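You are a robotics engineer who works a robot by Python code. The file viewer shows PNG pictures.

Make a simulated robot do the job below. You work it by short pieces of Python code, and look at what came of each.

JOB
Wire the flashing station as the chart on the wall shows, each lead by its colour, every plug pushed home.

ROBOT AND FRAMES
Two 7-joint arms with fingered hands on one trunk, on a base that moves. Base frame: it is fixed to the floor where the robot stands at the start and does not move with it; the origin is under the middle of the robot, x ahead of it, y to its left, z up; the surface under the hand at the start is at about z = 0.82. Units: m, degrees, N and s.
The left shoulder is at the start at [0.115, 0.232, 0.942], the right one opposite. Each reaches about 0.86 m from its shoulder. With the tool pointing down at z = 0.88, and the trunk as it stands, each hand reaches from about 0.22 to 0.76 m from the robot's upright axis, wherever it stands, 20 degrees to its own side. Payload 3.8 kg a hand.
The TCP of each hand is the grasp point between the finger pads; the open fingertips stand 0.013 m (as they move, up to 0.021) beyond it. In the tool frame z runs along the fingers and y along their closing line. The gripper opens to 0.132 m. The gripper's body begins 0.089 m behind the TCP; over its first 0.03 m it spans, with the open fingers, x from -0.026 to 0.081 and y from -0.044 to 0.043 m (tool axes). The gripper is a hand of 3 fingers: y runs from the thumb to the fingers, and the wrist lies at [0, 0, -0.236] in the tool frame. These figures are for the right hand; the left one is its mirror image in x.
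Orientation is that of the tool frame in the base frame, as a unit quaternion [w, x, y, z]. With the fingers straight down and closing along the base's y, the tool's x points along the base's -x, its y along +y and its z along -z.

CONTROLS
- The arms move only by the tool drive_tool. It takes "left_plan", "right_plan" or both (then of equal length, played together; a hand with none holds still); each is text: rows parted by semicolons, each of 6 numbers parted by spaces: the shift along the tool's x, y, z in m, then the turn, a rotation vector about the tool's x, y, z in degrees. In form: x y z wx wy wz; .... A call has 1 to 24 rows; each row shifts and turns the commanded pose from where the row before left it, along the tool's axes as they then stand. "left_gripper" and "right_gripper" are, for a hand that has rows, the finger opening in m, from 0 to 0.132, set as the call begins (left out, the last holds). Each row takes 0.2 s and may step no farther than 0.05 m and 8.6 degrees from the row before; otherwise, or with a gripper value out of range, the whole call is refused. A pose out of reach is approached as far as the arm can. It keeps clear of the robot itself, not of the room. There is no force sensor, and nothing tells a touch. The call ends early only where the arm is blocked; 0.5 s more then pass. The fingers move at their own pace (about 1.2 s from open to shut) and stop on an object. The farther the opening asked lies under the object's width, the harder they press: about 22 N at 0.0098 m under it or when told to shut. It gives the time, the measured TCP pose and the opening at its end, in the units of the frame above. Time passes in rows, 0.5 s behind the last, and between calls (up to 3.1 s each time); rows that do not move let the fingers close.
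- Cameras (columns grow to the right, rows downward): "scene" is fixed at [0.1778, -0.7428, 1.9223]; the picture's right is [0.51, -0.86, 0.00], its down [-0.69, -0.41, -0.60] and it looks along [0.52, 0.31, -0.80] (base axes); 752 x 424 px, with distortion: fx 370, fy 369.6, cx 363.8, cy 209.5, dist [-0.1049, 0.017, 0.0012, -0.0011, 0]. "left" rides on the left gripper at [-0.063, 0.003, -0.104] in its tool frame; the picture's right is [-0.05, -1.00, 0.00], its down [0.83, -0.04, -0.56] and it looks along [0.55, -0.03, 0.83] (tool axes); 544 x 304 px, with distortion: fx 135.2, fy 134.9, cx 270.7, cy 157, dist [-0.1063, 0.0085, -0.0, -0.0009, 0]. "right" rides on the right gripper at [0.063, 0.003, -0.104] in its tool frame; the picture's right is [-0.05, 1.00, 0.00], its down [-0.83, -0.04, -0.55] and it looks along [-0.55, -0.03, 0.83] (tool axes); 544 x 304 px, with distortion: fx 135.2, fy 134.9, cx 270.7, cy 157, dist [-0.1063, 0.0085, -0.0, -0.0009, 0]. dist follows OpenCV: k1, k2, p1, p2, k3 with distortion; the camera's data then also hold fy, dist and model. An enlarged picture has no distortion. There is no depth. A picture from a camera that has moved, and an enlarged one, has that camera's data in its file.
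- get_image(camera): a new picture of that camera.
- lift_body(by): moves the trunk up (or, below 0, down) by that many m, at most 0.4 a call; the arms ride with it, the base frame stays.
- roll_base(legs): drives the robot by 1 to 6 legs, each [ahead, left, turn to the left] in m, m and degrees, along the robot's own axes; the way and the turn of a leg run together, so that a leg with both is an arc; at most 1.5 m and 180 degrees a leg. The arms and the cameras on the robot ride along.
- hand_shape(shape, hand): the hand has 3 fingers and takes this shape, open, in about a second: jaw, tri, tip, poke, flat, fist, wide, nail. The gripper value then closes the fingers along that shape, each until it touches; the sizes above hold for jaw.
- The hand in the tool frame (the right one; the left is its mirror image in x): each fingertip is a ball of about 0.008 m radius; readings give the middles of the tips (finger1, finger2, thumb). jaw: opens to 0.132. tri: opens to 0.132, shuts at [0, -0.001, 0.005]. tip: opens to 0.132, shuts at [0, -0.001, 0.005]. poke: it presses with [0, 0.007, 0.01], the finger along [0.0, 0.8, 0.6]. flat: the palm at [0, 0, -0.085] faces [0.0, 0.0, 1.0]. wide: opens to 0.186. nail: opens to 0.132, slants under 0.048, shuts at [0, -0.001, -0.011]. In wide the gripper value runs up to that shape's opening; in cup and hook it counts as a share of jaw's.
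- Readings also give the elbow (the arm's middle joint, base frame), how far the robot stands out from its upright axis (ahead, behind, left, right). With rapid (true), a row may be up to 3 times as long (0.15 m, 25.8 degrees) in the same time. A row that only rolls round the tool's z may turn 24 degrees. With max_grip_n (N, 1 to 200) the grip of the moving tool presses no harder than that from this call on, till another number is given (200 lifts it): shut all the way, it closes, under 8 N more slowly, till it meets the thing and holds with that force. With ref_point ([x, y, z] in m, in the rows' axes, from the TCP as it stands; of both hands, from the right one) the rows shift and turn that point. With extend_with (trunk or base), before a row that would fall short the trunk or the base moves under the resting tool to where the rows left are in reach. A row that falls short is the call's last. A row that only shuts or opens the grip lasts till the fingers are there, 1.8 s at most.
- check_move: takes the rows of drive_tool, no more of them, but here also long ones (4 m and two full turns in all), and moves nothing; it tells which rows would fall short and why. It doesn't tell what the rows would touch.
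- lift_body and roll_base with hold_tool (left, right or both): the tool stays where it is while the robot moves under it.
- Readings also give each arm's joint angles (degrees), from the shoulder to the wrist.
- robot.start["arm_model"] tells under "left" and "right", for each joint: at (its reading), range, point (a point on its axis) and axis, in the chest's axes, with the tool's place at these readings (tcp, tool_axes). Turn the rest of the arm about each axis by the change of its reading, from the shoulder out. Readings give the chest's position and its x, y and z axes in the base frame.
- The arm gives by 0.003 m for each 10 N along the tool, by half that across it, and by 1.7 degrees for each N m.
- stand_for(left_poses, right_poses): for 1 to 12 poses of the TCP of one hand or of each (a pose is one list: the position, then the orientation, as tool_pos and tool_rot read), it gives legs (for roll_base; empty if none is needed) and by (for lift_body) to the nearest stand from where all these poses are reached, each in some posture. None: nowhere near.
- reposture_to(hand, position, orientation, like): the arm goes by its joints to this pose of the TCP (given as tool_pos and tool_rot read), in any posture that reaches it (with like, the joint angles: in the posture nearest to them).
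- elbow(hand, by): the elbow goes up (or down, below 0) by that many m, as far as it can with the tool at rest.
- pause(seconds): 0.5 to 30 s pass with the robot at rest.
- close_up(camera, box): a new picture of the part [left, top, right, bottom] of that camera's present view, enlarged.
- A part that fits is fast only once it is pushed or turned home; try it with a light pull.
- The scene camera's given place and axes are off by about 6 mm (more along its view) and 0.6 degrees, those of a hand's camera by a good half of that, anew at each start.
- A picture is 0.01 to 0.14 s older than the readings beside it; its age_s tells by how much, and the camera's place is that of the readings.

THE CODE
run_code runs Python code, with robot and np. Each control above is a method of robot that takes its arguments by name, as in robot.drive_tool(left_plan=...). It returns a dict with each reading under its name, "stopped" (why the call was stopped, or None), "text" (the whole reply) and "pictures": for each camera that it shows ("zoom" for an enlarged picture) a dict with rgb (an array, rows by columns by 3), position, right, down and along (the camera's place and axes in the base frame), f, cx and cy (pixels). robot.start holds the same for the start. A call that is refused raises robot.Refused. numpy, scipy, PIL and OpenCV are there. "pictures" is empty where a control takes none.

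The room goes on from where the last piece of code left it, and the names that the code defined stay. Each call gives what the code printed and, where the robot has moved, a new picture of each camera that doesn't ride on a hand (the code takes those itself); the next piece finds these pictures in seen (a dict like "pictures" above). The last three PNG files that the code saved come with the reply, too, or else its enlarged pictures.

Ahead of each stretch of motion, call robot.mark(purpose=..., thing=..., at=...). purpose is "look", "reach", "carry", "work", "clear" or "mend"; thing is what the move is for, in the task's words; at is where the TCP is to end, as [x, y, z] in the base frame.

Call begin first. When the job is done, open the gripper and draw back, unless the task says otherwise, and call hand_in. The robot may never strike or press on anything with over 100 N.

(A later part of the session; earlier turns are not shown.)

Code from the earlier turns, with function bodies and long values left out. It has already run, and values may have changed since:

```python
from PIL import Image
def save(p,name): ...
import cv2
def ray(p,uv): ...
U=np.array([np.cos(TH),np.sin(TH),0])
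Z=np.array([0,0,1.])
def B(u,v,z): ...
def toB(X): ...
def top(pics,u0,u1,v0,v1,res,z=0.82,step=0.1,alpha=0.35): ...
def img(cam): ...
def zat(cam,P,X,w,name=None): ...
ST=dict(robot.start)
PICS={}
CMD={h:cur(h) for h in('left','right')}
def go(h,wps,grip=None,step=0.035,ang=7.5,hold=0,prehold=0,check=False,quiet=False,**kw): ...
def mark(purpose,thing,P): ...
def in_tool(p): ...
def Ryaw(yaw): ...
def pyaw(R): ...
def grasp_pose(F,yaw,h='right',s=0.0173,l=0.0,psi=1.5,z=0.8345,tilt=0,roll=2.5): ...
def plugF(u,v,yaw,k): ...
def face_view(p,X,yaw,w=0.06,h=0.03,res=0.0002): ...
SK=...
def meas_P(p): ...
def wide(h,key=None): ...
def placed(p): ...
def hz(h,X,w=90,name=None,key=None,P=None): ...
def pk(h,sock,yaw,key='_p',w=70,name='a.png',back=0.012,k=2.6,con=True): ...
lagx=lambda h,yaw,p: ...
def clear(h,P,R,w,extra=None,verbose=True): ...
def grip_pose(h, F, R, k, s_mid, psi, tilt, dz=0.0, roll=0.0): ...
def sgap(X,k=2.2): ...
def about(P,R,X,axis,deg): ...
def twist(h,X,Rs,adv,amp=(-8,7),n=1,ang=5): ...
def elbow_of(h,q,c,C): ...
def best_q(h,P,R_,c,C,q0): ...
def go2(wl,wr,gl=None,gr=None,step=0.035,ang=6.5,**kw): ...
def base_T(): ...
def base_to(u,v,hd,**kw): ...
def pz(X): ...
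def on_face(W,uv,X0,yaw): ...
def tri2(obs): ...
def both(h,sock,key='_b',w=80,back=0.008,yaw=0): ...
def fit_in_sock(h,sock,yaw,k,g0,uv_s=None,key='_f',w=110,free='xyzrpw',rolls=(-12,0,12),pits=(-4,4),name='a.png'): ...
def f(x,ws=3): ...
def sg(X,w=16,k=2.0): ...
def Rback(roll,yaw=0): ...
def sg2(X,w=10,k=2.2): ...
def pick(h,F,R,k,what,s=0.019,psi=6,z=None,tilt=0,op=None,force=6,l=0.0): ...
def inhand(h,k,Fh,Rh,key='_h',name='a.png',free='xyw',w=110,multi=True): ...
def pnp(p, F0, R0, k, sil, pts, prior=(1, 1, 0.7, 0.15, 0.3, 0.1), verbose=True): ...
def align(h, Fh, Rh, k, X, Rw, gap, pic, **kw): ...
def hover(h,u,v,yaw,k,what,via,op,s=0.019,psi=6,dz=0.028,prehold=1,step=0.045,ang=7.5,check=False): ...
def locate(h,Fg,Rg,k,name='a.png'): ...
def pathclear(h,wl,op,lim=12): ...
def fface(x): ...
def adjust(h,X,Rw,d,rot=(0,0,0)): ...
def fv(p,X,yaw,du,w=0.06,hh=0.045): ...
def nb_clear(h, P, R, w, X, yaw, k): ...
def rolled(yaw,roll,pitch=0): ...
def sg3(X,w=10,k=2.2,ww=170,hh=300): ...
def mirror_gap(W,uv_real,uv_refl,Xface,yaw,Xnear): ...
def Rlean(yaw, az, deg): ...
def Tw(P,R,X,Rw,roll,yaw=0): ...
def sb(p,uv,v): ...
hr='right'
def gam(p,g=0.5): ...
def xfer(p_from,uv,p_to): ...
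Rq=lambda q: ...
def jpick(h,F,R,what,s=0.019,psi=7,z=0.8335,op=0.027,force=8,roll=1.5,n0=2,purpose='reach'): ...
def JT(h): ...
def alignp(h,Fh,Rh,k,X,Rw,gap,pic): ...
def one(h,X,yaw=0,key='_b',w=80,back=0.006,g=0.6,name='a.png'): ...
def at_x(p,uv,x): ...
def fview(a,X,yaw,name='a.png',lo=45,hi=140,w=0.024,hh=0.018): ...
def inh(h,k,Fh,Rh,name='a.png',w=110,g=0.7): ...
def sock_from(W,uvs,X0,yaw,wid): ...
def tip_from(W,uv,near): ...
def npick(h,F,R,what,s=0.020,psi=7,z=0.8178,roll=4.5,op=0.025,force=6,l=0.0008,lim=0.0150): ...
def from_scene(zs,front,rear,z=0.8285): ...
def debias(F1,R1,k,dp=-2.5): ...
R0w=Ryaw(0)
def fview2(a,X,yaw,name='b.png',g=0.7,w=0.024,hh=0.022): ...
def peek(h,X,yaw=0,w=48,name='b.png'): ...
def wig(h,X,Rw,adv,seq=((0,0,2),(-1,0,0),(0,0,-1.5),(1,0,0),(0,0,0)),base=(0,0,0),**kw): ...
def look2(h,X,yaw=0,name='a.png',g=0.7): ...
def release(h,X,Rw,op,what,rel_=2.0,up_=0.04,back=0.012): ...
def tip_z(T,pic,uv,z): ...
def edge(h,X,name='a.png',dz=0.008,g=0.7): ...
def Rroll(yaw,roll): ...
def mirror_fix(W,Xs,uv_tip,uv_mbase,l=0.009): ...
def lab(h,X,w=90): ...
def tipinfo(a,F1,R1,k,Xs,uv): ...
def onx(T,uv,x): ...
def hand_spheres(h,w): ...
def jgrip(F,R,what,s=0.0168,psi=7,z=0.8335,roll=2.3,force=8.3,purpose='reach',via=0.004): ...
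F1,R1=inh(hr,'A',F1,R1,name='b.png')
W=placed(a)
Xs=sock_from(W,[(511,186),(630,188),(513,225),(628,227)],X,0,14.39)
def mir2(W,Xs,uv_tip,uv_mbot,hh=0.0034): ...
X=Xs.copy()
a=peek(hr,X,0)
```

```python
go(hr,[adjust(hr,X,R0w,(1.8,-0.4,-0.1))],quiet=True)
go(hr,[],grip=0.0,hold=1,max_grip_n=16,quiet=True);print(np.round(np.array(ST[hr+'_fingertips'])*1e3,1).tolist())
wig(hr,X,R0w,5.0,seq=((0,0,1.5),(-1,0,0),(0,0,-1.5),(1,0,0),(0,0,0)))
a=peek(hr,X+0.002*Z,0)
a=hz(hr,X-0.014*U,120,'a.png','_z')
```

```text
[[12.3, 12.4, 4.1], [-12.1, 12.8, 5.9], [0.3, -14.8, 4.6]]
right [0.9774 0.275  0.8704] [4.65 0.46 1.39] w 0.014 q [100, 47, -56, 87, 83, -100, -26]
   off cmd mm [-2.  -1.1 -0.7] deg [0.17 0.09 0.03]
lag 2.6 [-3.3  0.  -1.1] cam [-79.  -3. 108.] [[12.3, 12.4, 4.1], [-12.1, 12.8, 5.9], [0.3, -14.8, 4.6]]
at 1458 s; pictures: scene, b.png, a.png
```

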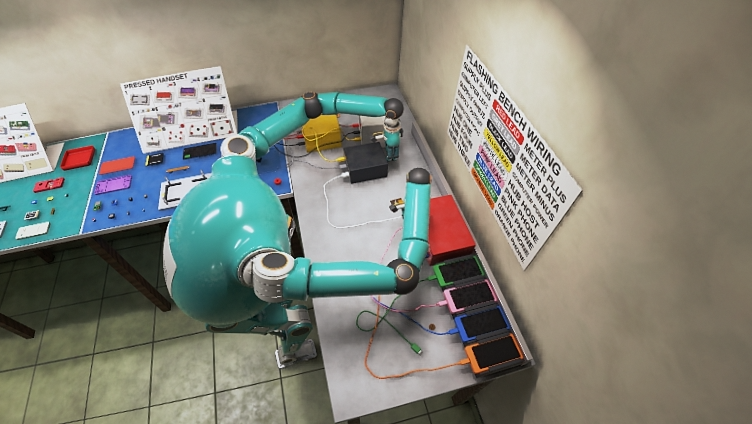

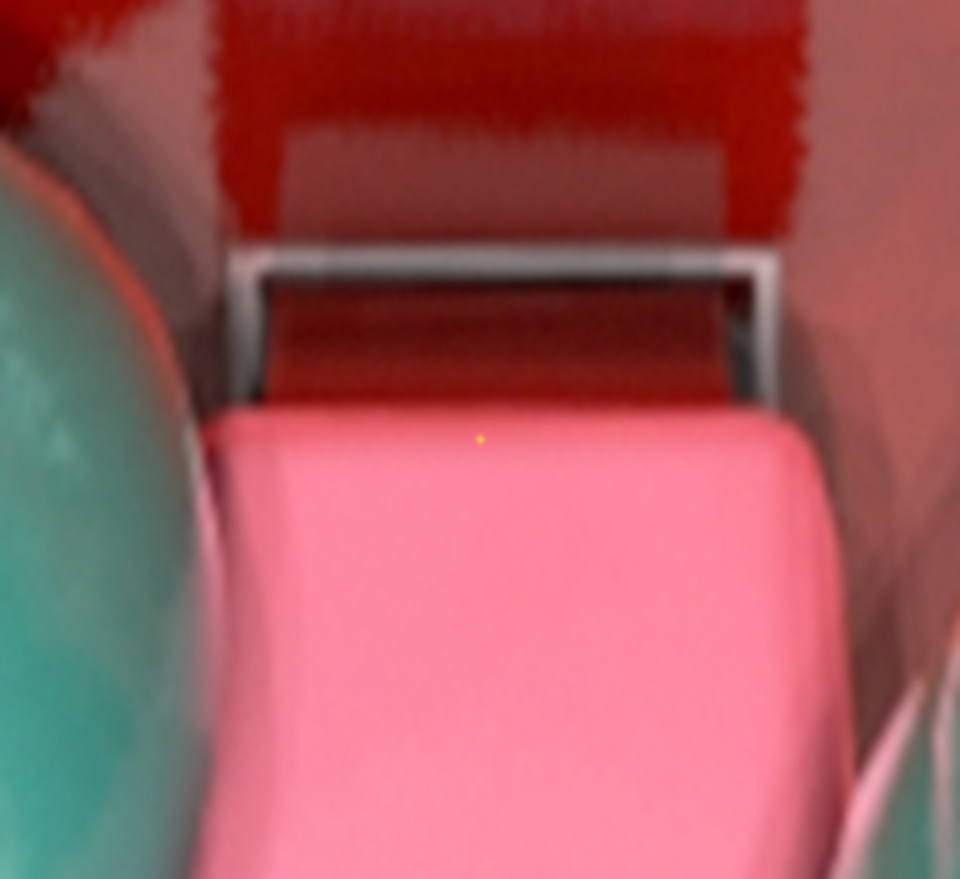

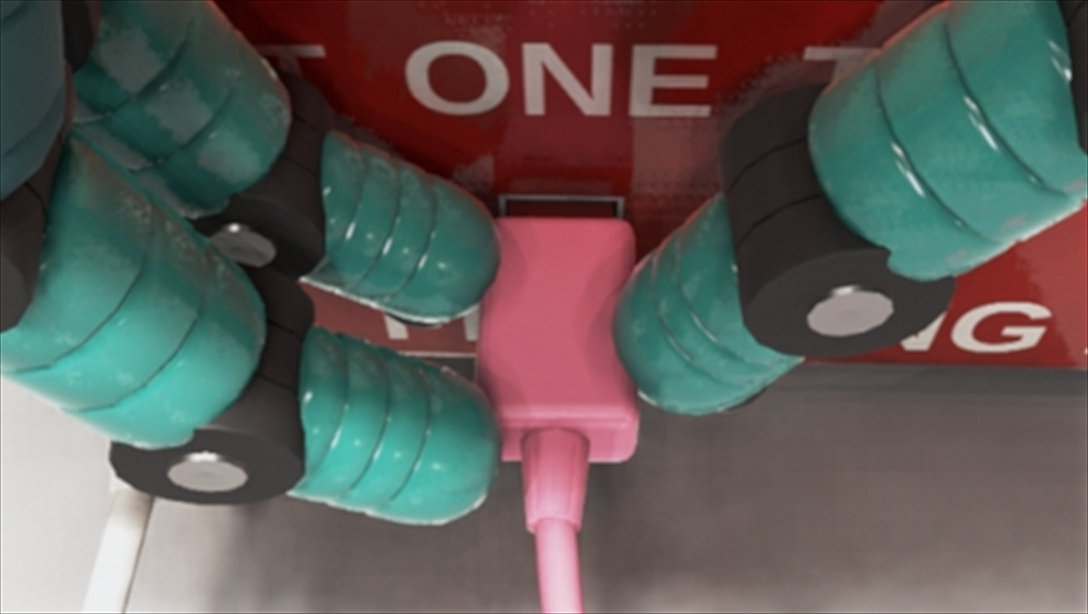

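```python
P1,R1_=adjust(hr,X,R0w,(-2.4,0,0));P2,R2_=adjust(hr,X,R0w,(-6.6,-1.0,-3.0),rot=(0,0,1.5))
print(nb_clear(hr,P2+0.003*U,R2_,0.0205,SK['hH'],0,'C'))
go(hr,[(P1,R1_)],quiet=True)
go(hr,[(P2,R2_)],grip=0.0205,prehold=1,step=0.004)
go(hr,[],grip=0.0,hold=1,max_grip_n=21,quiet=True);print(np.round(np.array(ST[hr+'_fingertips'])*1e3,1).tolist())
a=hz(hr,X-0.014*U,120,'a.png','_z');print('lag',lagx(hr,0,a)*1e3)
```

```text
8.0
right [0.9735 0.2732 0.867 ] [6.25 0.95 1.43] w 0.018 q [100, 47, -56, 88, 82, -100, -26]
   off cmd mm [ 0.7 -1.5 -1.1] deg [ 0.25 -0.39  0.12]
[[12.4, 11.3, 3.2], [-11.9, 14.0, 5.0], [-0.7, -12.8, 2.5]]
lag -0.471347018801451
at 1465 s; pictures: scene, a.png
```

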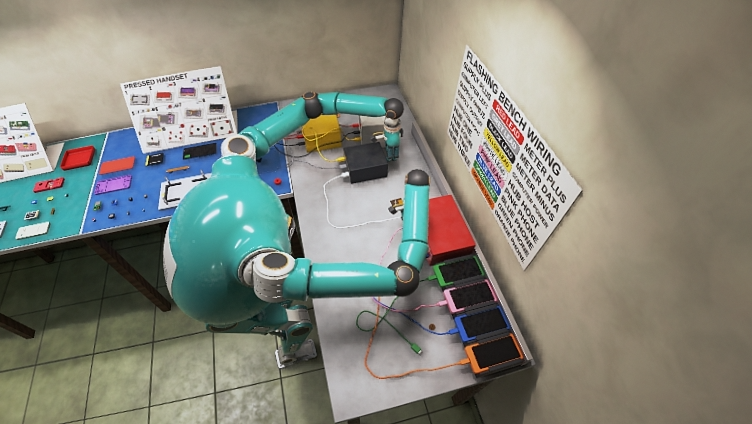

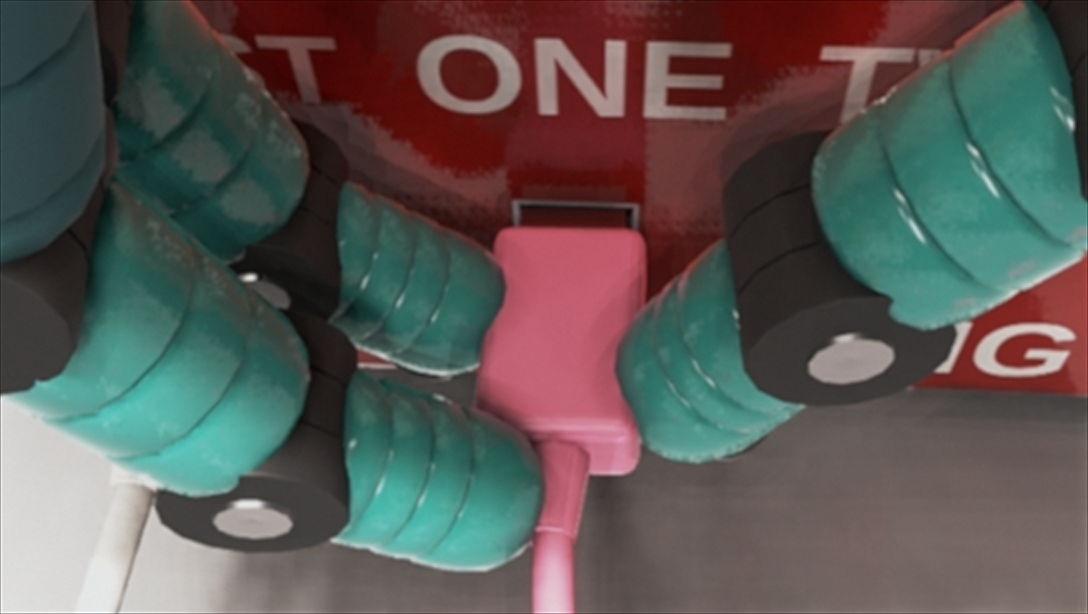

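```python
wig(hr,X,R0w,8.3,seq=((0,0,0),(0,0,1.5),(-1,0,0),(0,0,-1.5),(1,0,0),(0,0,0)))
def lab2(h,X,dz=0.010,w=90):
    a=hz(h,X+0.012*Z,w,None,'_z');W=dict(placed(a));lg=lagx(h,0,a);W['position']=W['position']-lg*U
    im=face_view(W,X+0.0008*U+dz*Z,0,0.022,0.030,0.00004);print('lag',round(lg*1e3,1),np.round(np.array(ST[h+'_fingertips'])*1e3,1).tolist());return (255*(im/255.)**0.7).astype(np.uint8)
i0=lab2(hr,X);Image.fromarray(i0).save('b.png')
a=hz(hr,X-0.014*U,120,'a.png','_z')
```

```text
right [0.9791 0.2741 0.8669] [6.35 0.37 1.35] w 0.01 q [100, 47, -56, 86, 83, -100, -28]
   off cmd mm [-2.  -0.5 -1.2] deg [0.11 0.18 0.23]
lag 2.6 [[12.4, 11.3, 3.2], [-12.6, 13.2, 6.7], [-0.7, -12.5, 4.3]]
at 1473 s; pictures: scene, b.png, a.png
```

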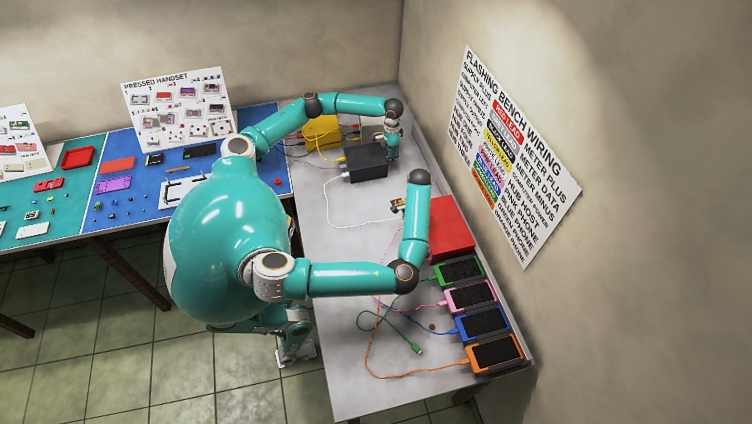

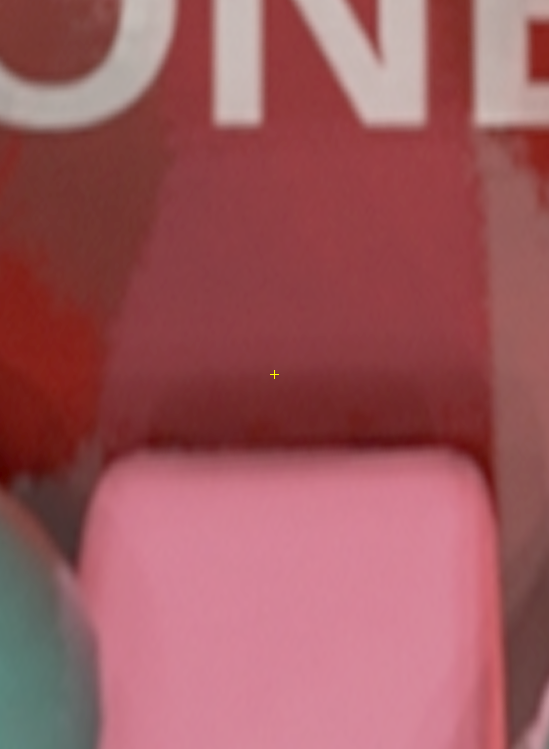

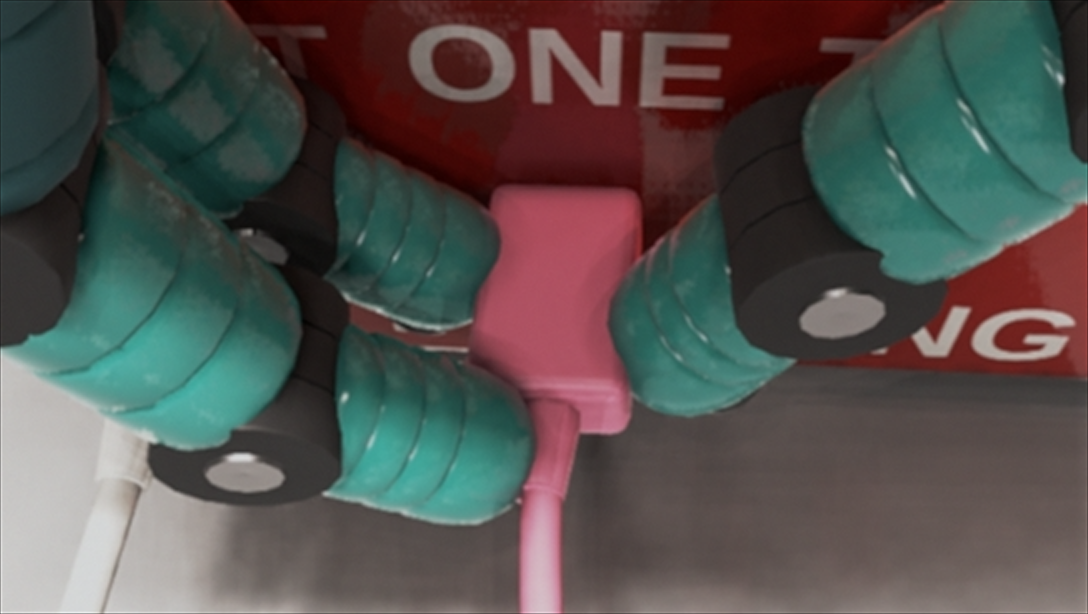

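```python
wig(hr,X,R0w,2.3,seq=((0,0,1.3),(0,0,-1.2),(0,0,0)))
i1=lab2(hr,X)
go(hr,[adjust(hr,X,R0w,(-8.3,0,0))],step=0.006)
i2=lab2(hr,X);Image.fromarray(np.hstack([i0,i1,i2])).save('a.png')
sc=img('scene');zs=zat('scene',sc,B(0.83,-0.02,0.825),190,'b.png')
im=top([zs],0.64,1.02,-0.22,0.20,0.0005,z=0.824,step=0.05);Image.fromarray(np.asarray(im)).save('c.png')
```

```text
right [0.9795 0.2739 0.867 ] [6.61 0.34 1.46] w 0.0099 q [100, 46, -56, 86, 83, -100, -28]
   off cmd mm [-3.9 -0.7 -1.1] deg [0.21 0.22 0.49]
lag 4.0 [[12.4, 11.3, 3.2], [-12.6, 13.2, 6.7], [-0.7, -12.5, 4.3]]
right [0.9783 0.2744 0.8672] [6.25 0.91 1.54] w 0.0097 q [100, 47, -56, 88, 82, -100, -27]
   off cmd mm [ 3.2 -0.2 -0.9] deg [ 0.36 -0.34  0.12]
lag -2.3 [[12.4, 11.3, 3.2], [-12.6, 13.2, 6.7], [-0.7, -12.5, 4.3]]
at 1482 s; pictures: scene, a.png, b.png, c.png
```

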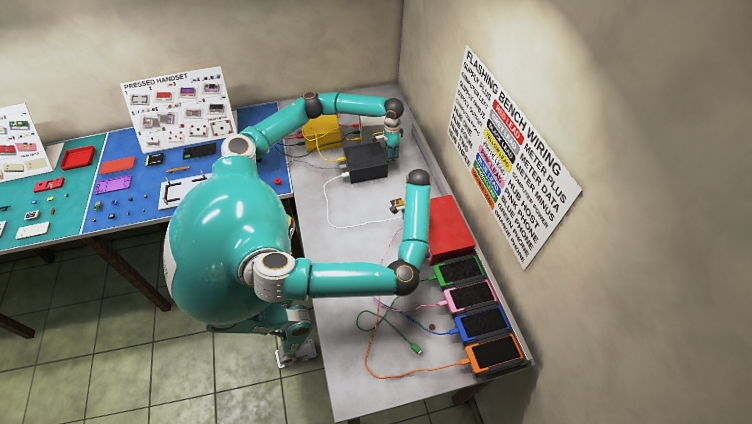

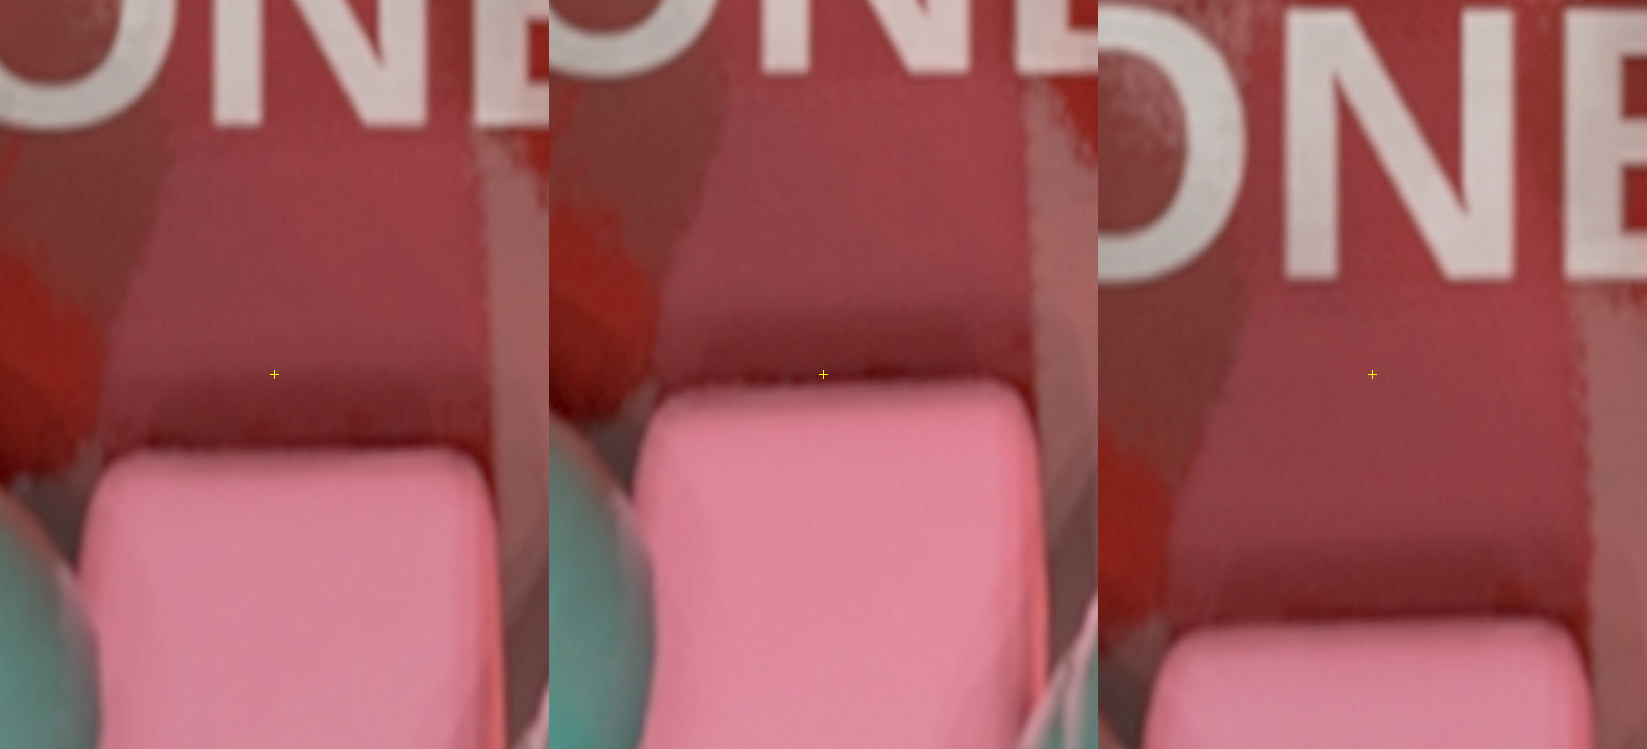

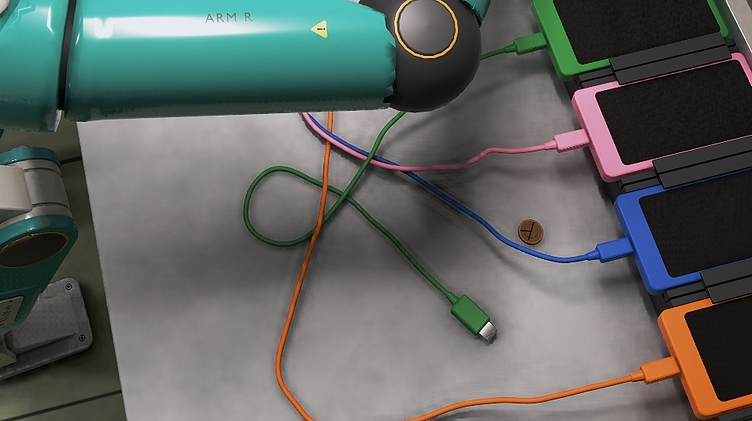

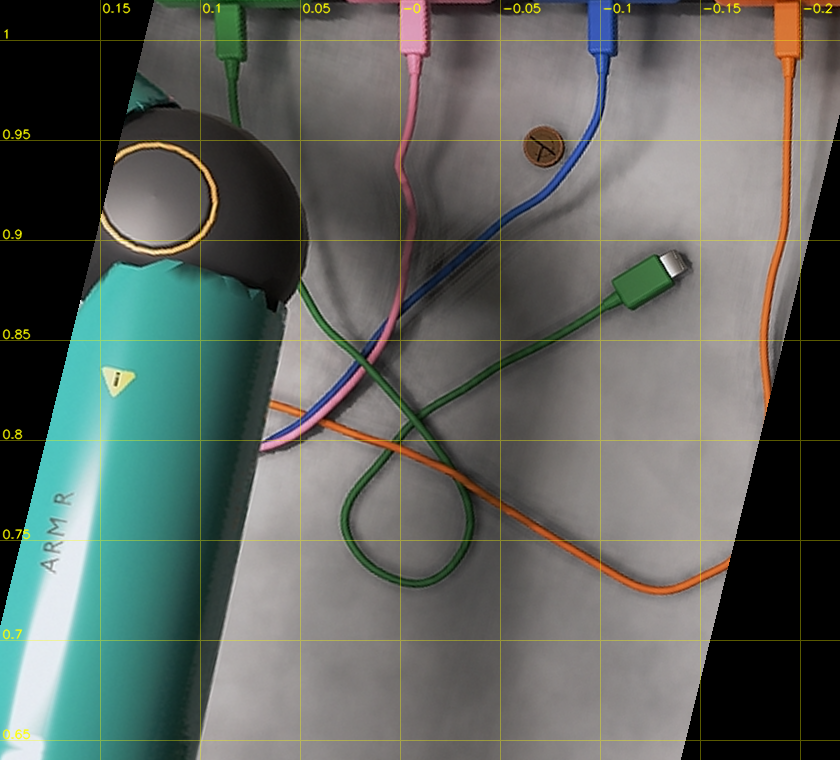

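```python
zs2=zat('scene',sc,B(0.88,-0.12,0.825),60,'b.png')
u,v,yaw=from_scene(zs,(483,325),(458,302));print(u,v,yaw)
Fg=plugF(u,v,yaw,'A');Pg,Rg=grasp_pose(Fg,yaw,hr,s=0.0168,psi=7,z=0.856,roll=0)
wl=release(hr,X,R0w,0.0205,'pink lead, big plug',rel_=2.3,up_=0.03)
go(hr,wl,step=0.02,quiet=True)
mark('reach','green lead, big plug',Pg-0.022*Z)
wl=[(B(0.93,0.18,0.905),Rroll(-6,0)),(B(0.885,-0.03,0.905),Rroll(-38,0)),(Pg+0.02*Z,Rg),(Pg,Rg)]
pathclear(hr,wl,0.027,lim=8)
go(hr,wl,grip=0.026,step=0.045)
F,R=locate(hr,Fg,Ryaw(yaw),'A')
sc=img('scene');zs=zat('scene',sc,B(0.86,0.12,0.825),150,'c.png')
```

```text
0.8668544229563517 -0.12704637679899347 -57.95523194229625
right [ 0.868  -0.1252  0.8528] [-50.82  -0.11   0.56] w 0.0253 q [67, 117, -57, 113, 107, -68, -13]
   off cmd mm [ 3.1 -1.2 -3.2] deg [ 0.44 -0.37  0.13]
score 4.83 fit {'x': np.float64(-0.02), 'y': np.float64(-0.02), 'w': np.float64(-0.11)} n 80 rms 0.66
[ 0.8733 -0.1345  0.825 ] -58.6
at 1494 s; pictures: scene, b.png, a.png, c.png
```

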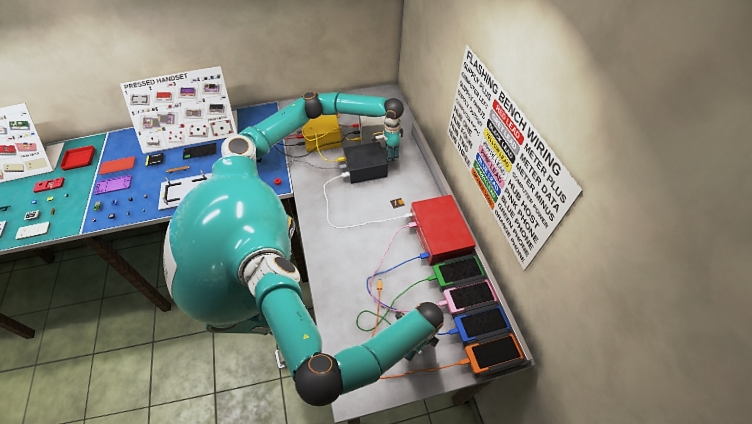

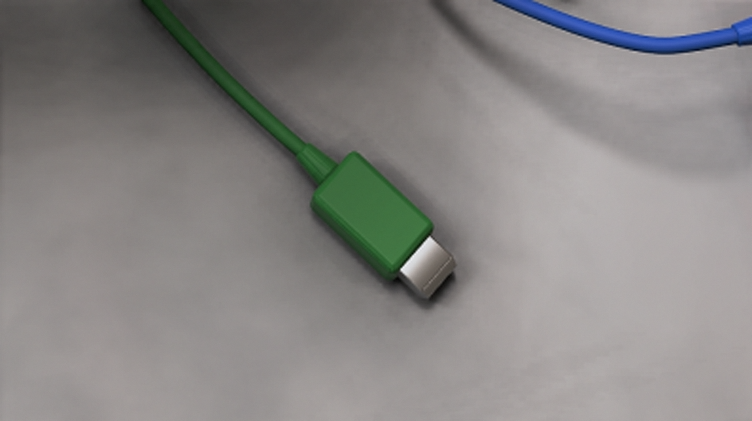

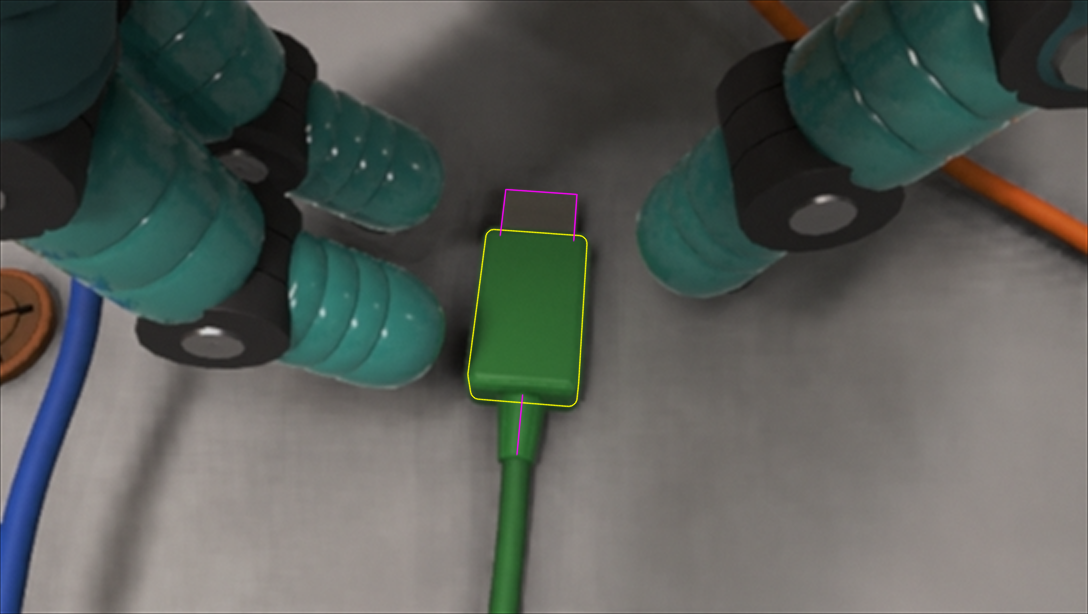

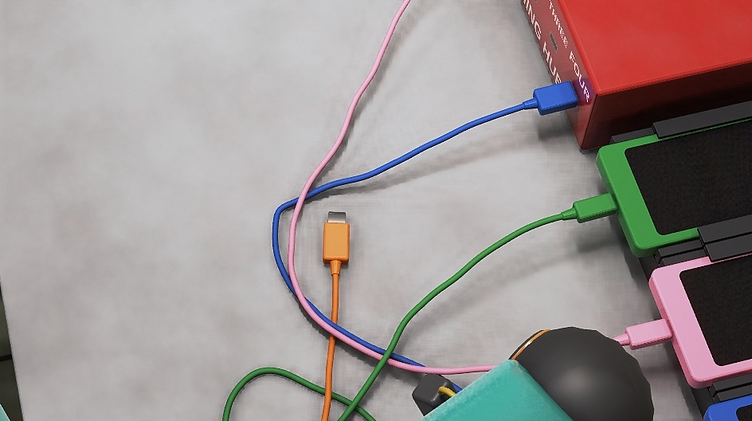

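```python
Pg,Rg=grasp_pose(F,pyaw(R),hr,s=0.0175,psi=7,z=0.8395,roll=2.3)
go(hr,[(Pg+0.005*Z,Rg),(Pg,Rg)],step=0.02)
F,R=locate(hr,F,R,'A')
T=in_tool(PICS['_g']);Pc_,Rc_=PICS['_g']['cmd'];print((Rc_.T@(F-Pc_)*1e3).round(1))
```

```text
right [ 0.8666 -0.121   0.8353] [-51.39   0.26   2.37] w 0.0253 q [66, 118, -59, 114, 106, -63, -12]
   off cmd mm [ 2.4 -1.4 -4.2] deg [ 0.07 -0.06  0.18]
score 4.74 fit {'x': np.float64(0.0), 'y': np.float64(-0.02), 'w': np.float64(-0.19)} n 81 rms 0.77
[ 0.8734 -0.1351  0.825 ] -58.6
[-17.8  -3.   13.7]
at 1498 s; pictures: scene, a.png
```

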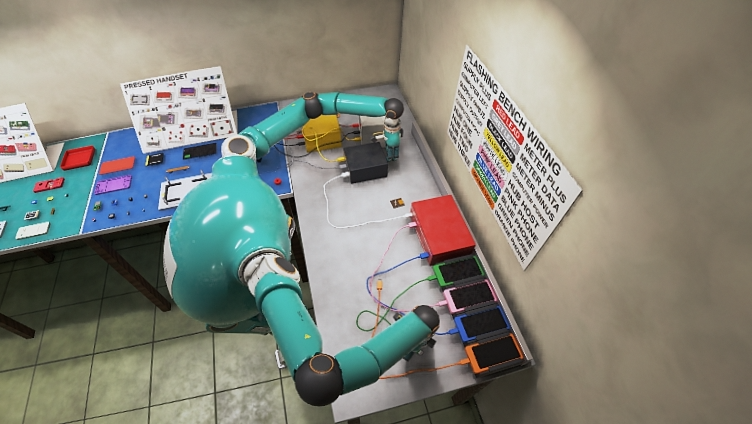

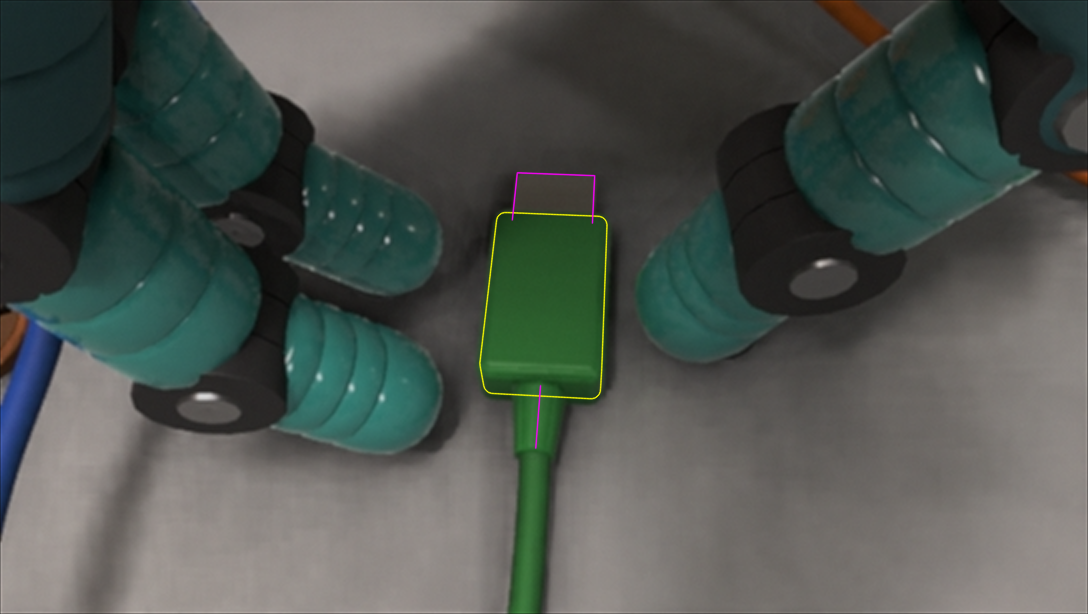

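```python
F1,R1=jgrip(F-0.0004*R[:,1],R,'green lead, big plug',s=0.0192,z=0.8365,via=0.002)
```

```text
right [ 0.865  -0.1215  0.8342] [-51.39   0.35   2.29] w 0.0256 q [66, 118, -59, 115, 106, -62, -11]
   off cmd mm [ 1.9 -2.6 -2.3] deg [-0.05 -0.05  0.17]
right [ 0.8653 -0.1204  0.8363] [-51.39   0.27   2.21] w 0.0123 q [66, 117, -59, 115, 106, -63, -11]
   off cmd mm [ 2.3 -1.5 -0.2] deg [-0.04  0.06  0.17]
score 4.84 fit {'x': np.float64(-0.0), 'y': np.float64(-0.04), 'w': np.float64(-0.08)} n 49 rms 0.57
in hand [-17.7  -3.3   8.5] rpw [ -2.2   0.  -12.4] [[11.8, 13.7, 5.1], [-12.0, 13.7, 5.6], [0.0, -14.9, 4.3]]
at 1502 s; pictures: scene, a.png
```

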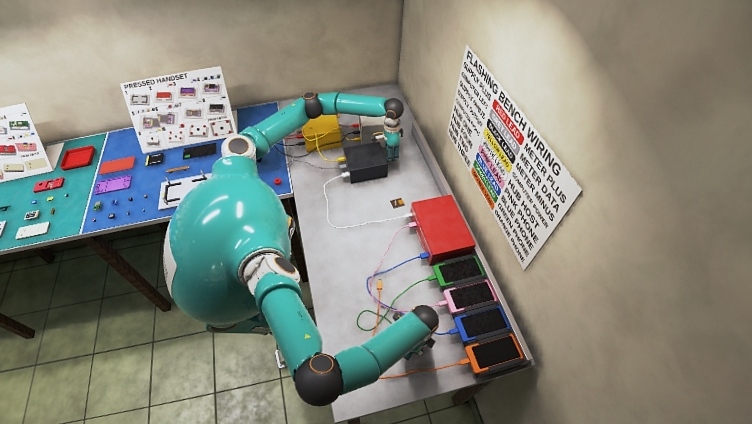

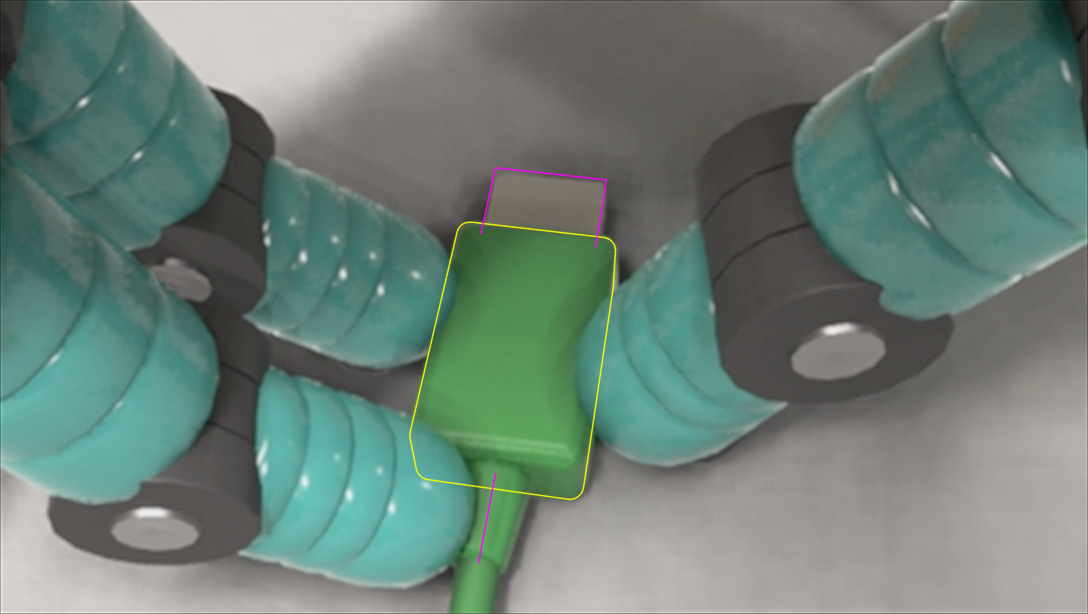

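```python
X=B(0.9955,0.2343,0.8612)
P0,R0=CMD[hr]
mark('carry','green lead, big plug to HUB TWO',X-0.036*U+0.009*Z)
go(hr,[(P0+0.006*Z,R0),(P0+0.014*Z,R0),(P0+0.024*Z,R0)])
F2,R2=inh(hr,'A',F1,R1)
```

```text
right [ 0.8666 -0.1198  0.858 ] [-51.39   0.26   2.37] w 0.0117 q [67, 119, -57, 115, 108, -66, -12]
   off cmd mm [ 3.6 -0.9 -2.5] deg [ 0.07 -0.06  0.17]
score 4.73 fit {'x': np.float64(-0.01), 'y': np.float64(-0.0), 'w': np.float64(-0.02)} n 49 rms 0.5
in hand [-17.5  -3.3   8.5] rpw [ -2.2   0.  -12.9] [[12.3, 12.1, 5.4], [-12.0, 13.7, 5.6], [0.0, -14.9, 4.3]]
at 1505 s; pictures: scene, a.png
```

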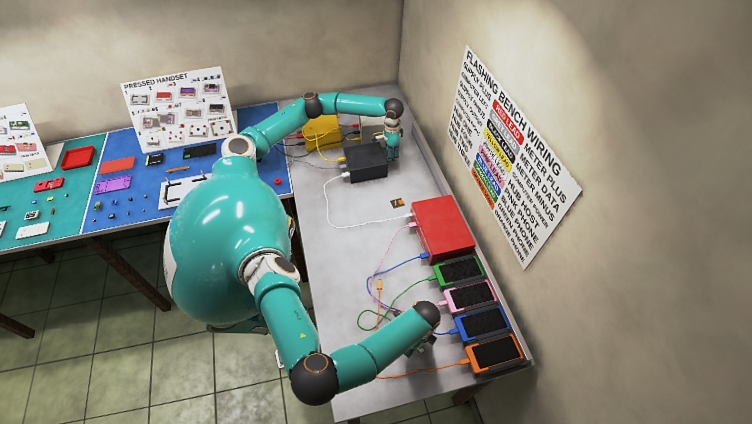

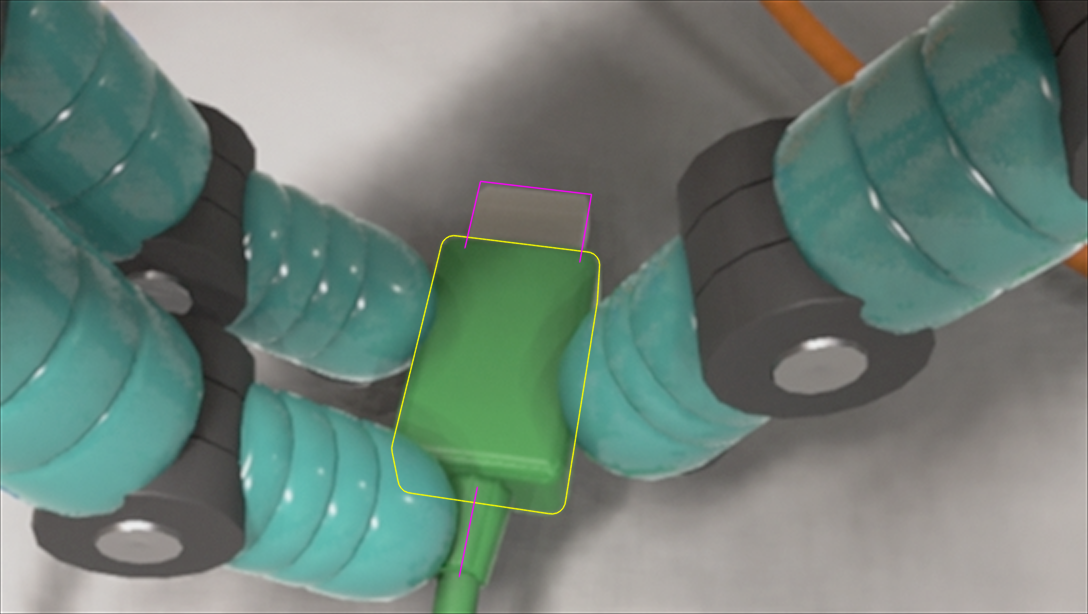

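```python
wl=[(B(0.868,-0.105,0.888),Rroll(-45,2)),(B(0.875,-0.03,0.905),Rroll(-15,2)),(B(0.885,0.06,0.91),Rroll(20,2)),(B(0.90,0.13,0.905),Rroll(32,2))]
go(hr,wl,step=0.025,ang=6)
F2,R2=inh(hr,'A',F2,R2)
sc=img('scene');zs=zat('scene',sc,B(0.83,0.03,0.825),170,'b.png')
a=wide(hr);save(gam(a,0.8),'c.png')
```

```text
right [0.9013 0.1287 0.9027] [31.95  0.34  2.  ] w 0.0 q [90, 76, -49, 115, 96, -98, -52]
   off cmd mm [ 1.3 -1.3 -2.3] deg [ 0.18 -0.29 -0.06]
score 3.21 fit {'x': np.float64(-0.08), 'y': np.float64(0.0), 'w': np.float64(0.26)} n 21 rms 0.48
in hand [-18.2  -1.4   8.5] rpw [-2.2  0.1 -6.4] [[12.3, 2.7, 5.1], [-11.9, 3.1, 4.6], [0.3, -4.2, 2.2]]
at 1516 s; pictures: scene, a.png, b.png, c.png
```

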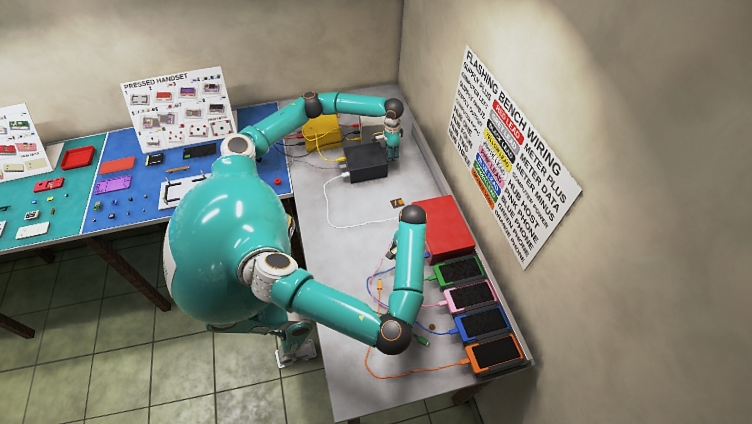

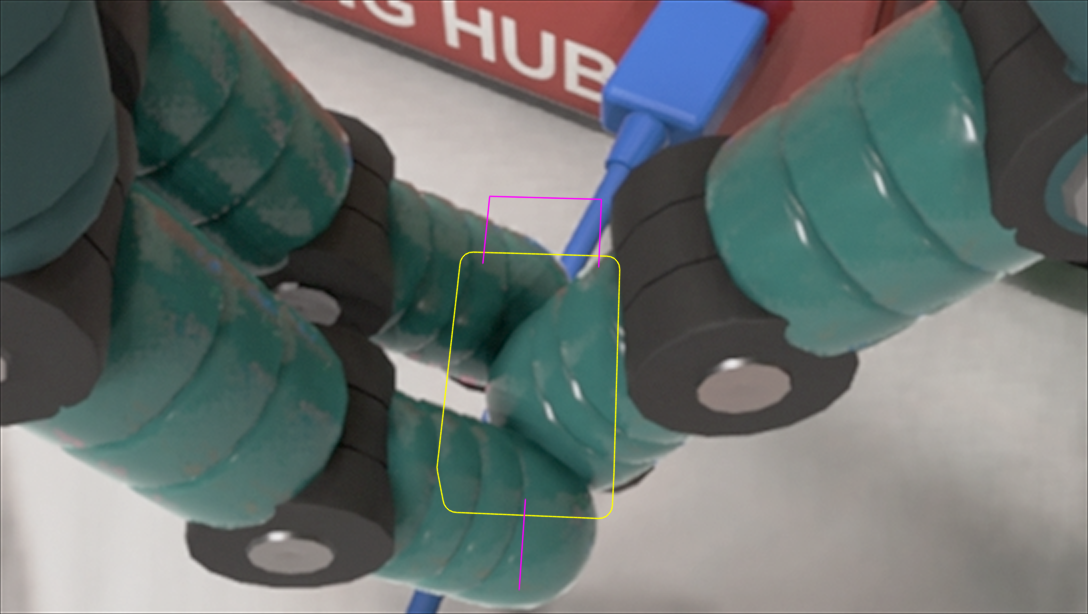

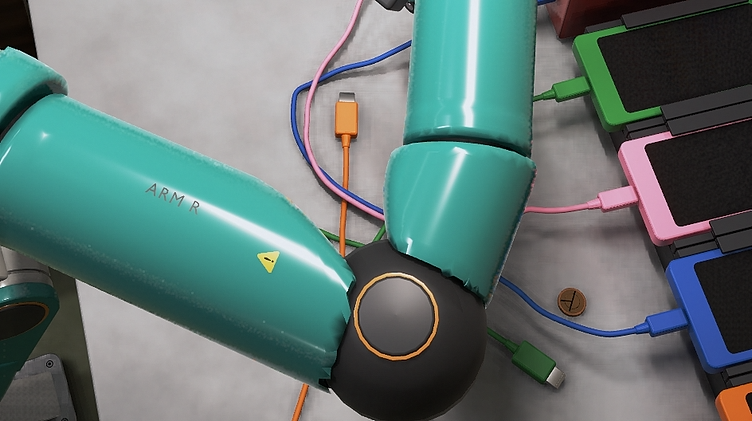

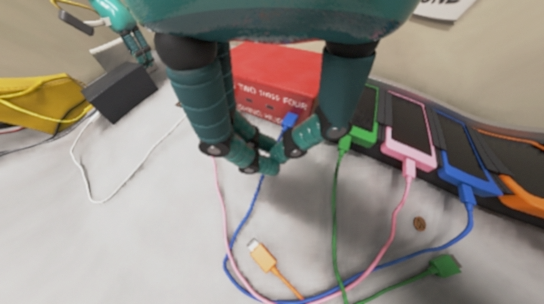

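```python
zs2=zat('scene',sc,B(0.905,-0.11,0.825),60,'b.png')
u,v,yaw=from_scene(zs,(548,370),(520,351));print(u,v,yaw)
Fg=plugF(u,v,yaw,'A');Pg,Rg=grasp_pose(Fg,yaw,hr,s=0.017,psi=7,z=0.866,roll=1)
mark('mend','green lead, big plug (pick it up again)',Pg-0.03*Z)
wl=[(B(0.89,-0.03,0.905),Rroll(-25,1)),(Pg+0.015*Z,Rg),(Pg,Rg)]
go(hr,wl,grip=0.025,step=0.045)
F,R=locate(hr,Fg,Ryaw(yaw),'A')
```

```text
0.8943526915755264 -0.11055642245284113 -49.407258074426544
right [ 0.894  -0.1088  0.8633] [-42.07  -0.05   1.54] w 0.0241 q [68, 113, -51, 109, 106, -73, -20]
   off cmd mm [ 2.2 -1.2 -2.7] deg [ 0.52 -0.24  0.34]
score 4.96 fit {'x': np.float64(0.01), 'y': np.float64(-0.0), 'w': np.float64(-0.03)} n 81 rms 0.48
[ 0.9028 -0.1175  0.825 ] -51.6
at 1522 s; pictures: scene, b.png, a.png
```

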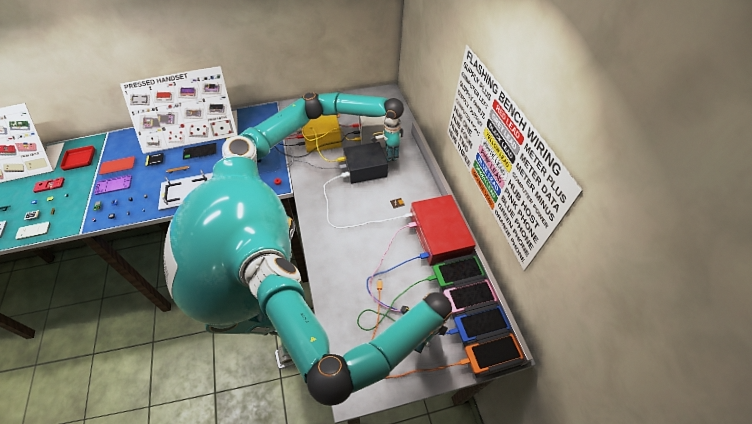

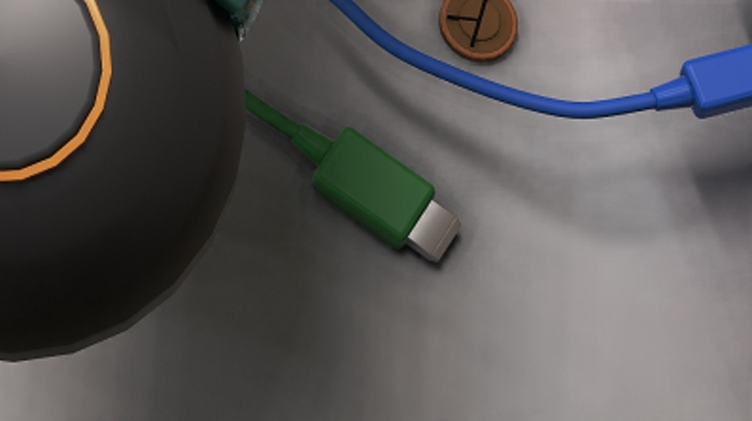

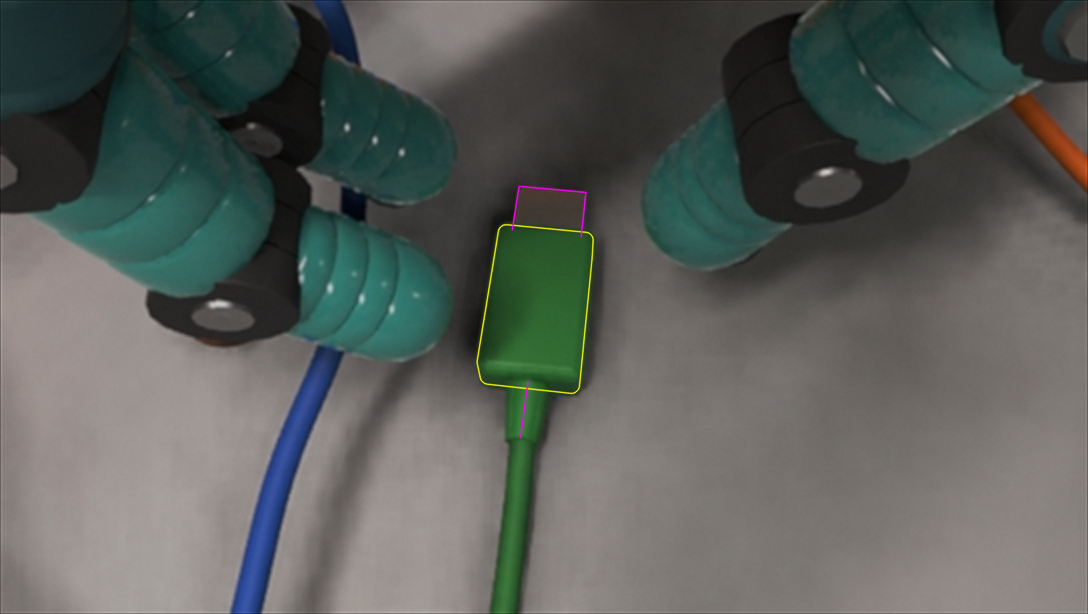

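```python
W=dict(placed(PICS['_g']));W['position']=W['position']-0.002*Z
scp=np.array([(345,5),(375,35),(420,62),(470,84),(520,103),(580,111),(640,103)],float)
from scipy.interpolate import interp1d
tt=np.linspace(0,6,120);scq=interp1d(np.arange(7),scp,axis=0,kind='quadratic')(tt)
off=B(0.012,0.005,0)-B(0,0,0)+B(0.002,-0.001,0)-B(0,0,0)
for uv in [(340,40),(353,200),(325,365),(285,460)]:
    o,d=ray(W,np.array(uv)/2);best=None
    for q in scq:
        o2,d2=ray(zs2,q);o2=o2-off;A=np.stack([d,-d2],1);t=np.linalg.lstsq(A,o2-o,rcond=None)[0];e=np.linalg.norm(o+d*t[0]-o2-d2*t[1])
        if best is None or e<best[0]:best=(e,o+d*t[0])
    print(round(best[0]*1e3,1),toB(best[1]).round(3),(R.T@(best[1]-F)*1e3).round(0))
```

```text
0.2 [ 0.943 -0.11   0.849] [19. 36. 24.]
0.1 [ 0.926 -0.096  0.834] [-2. 32.  9.]
0.1 [ 0.919 -0.077  0.808] [-22.  37. -17.]
0.1 [ 0.931 -0.061  0.756] [-27.  57. -69.]
at 1522 s; pictures: none, as the robot has not moved
```

```python
Pg,Rg=grasp_pose(F,pyaw(R),hr,s=0.0172,psi=7,z=0.8385,roll=2.3)
go(hr,[(Pg+0.022*Z-0.005*R[:,1],Rg),(Pg+0.009*Z-0.005*R[:,1],Rg),(Pg+0.006*Z,Rg),(Pg,Rg)],step=0.015)
F,R=locate(hr,F,R,'A')
Pc_,Rc_=PICS['_g']['cmd'];print((Rc_.T@(F-Pc_)*1e3).round(1),(toB(meas_P(PICS['_g'])-CMD[hr][0])*1e3).round(1))
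```

```text
right [ 0.895  -0.1058  0.8346] [-44.17   0.09   2.51] w 0.0247 q [66, 112, -53, 110, 104, -68, -16]
   off cmd mm [ 2.8 -1.9 -3.9] deg [ 0.3  -0.02  0.46]
score 4.83 fit {'x': np.float64(-0.03), 'y': np.float64(0.01), 'w': np.float64(-0.04)} n 81 rms 0.8
[ 0.9021 -0.1172  0.825 ] -51.3
[-16.3  -3.1  12.7] [ 1.8 -1.7 -4.3]
at 1527 s; pictures: scene, a.png
```

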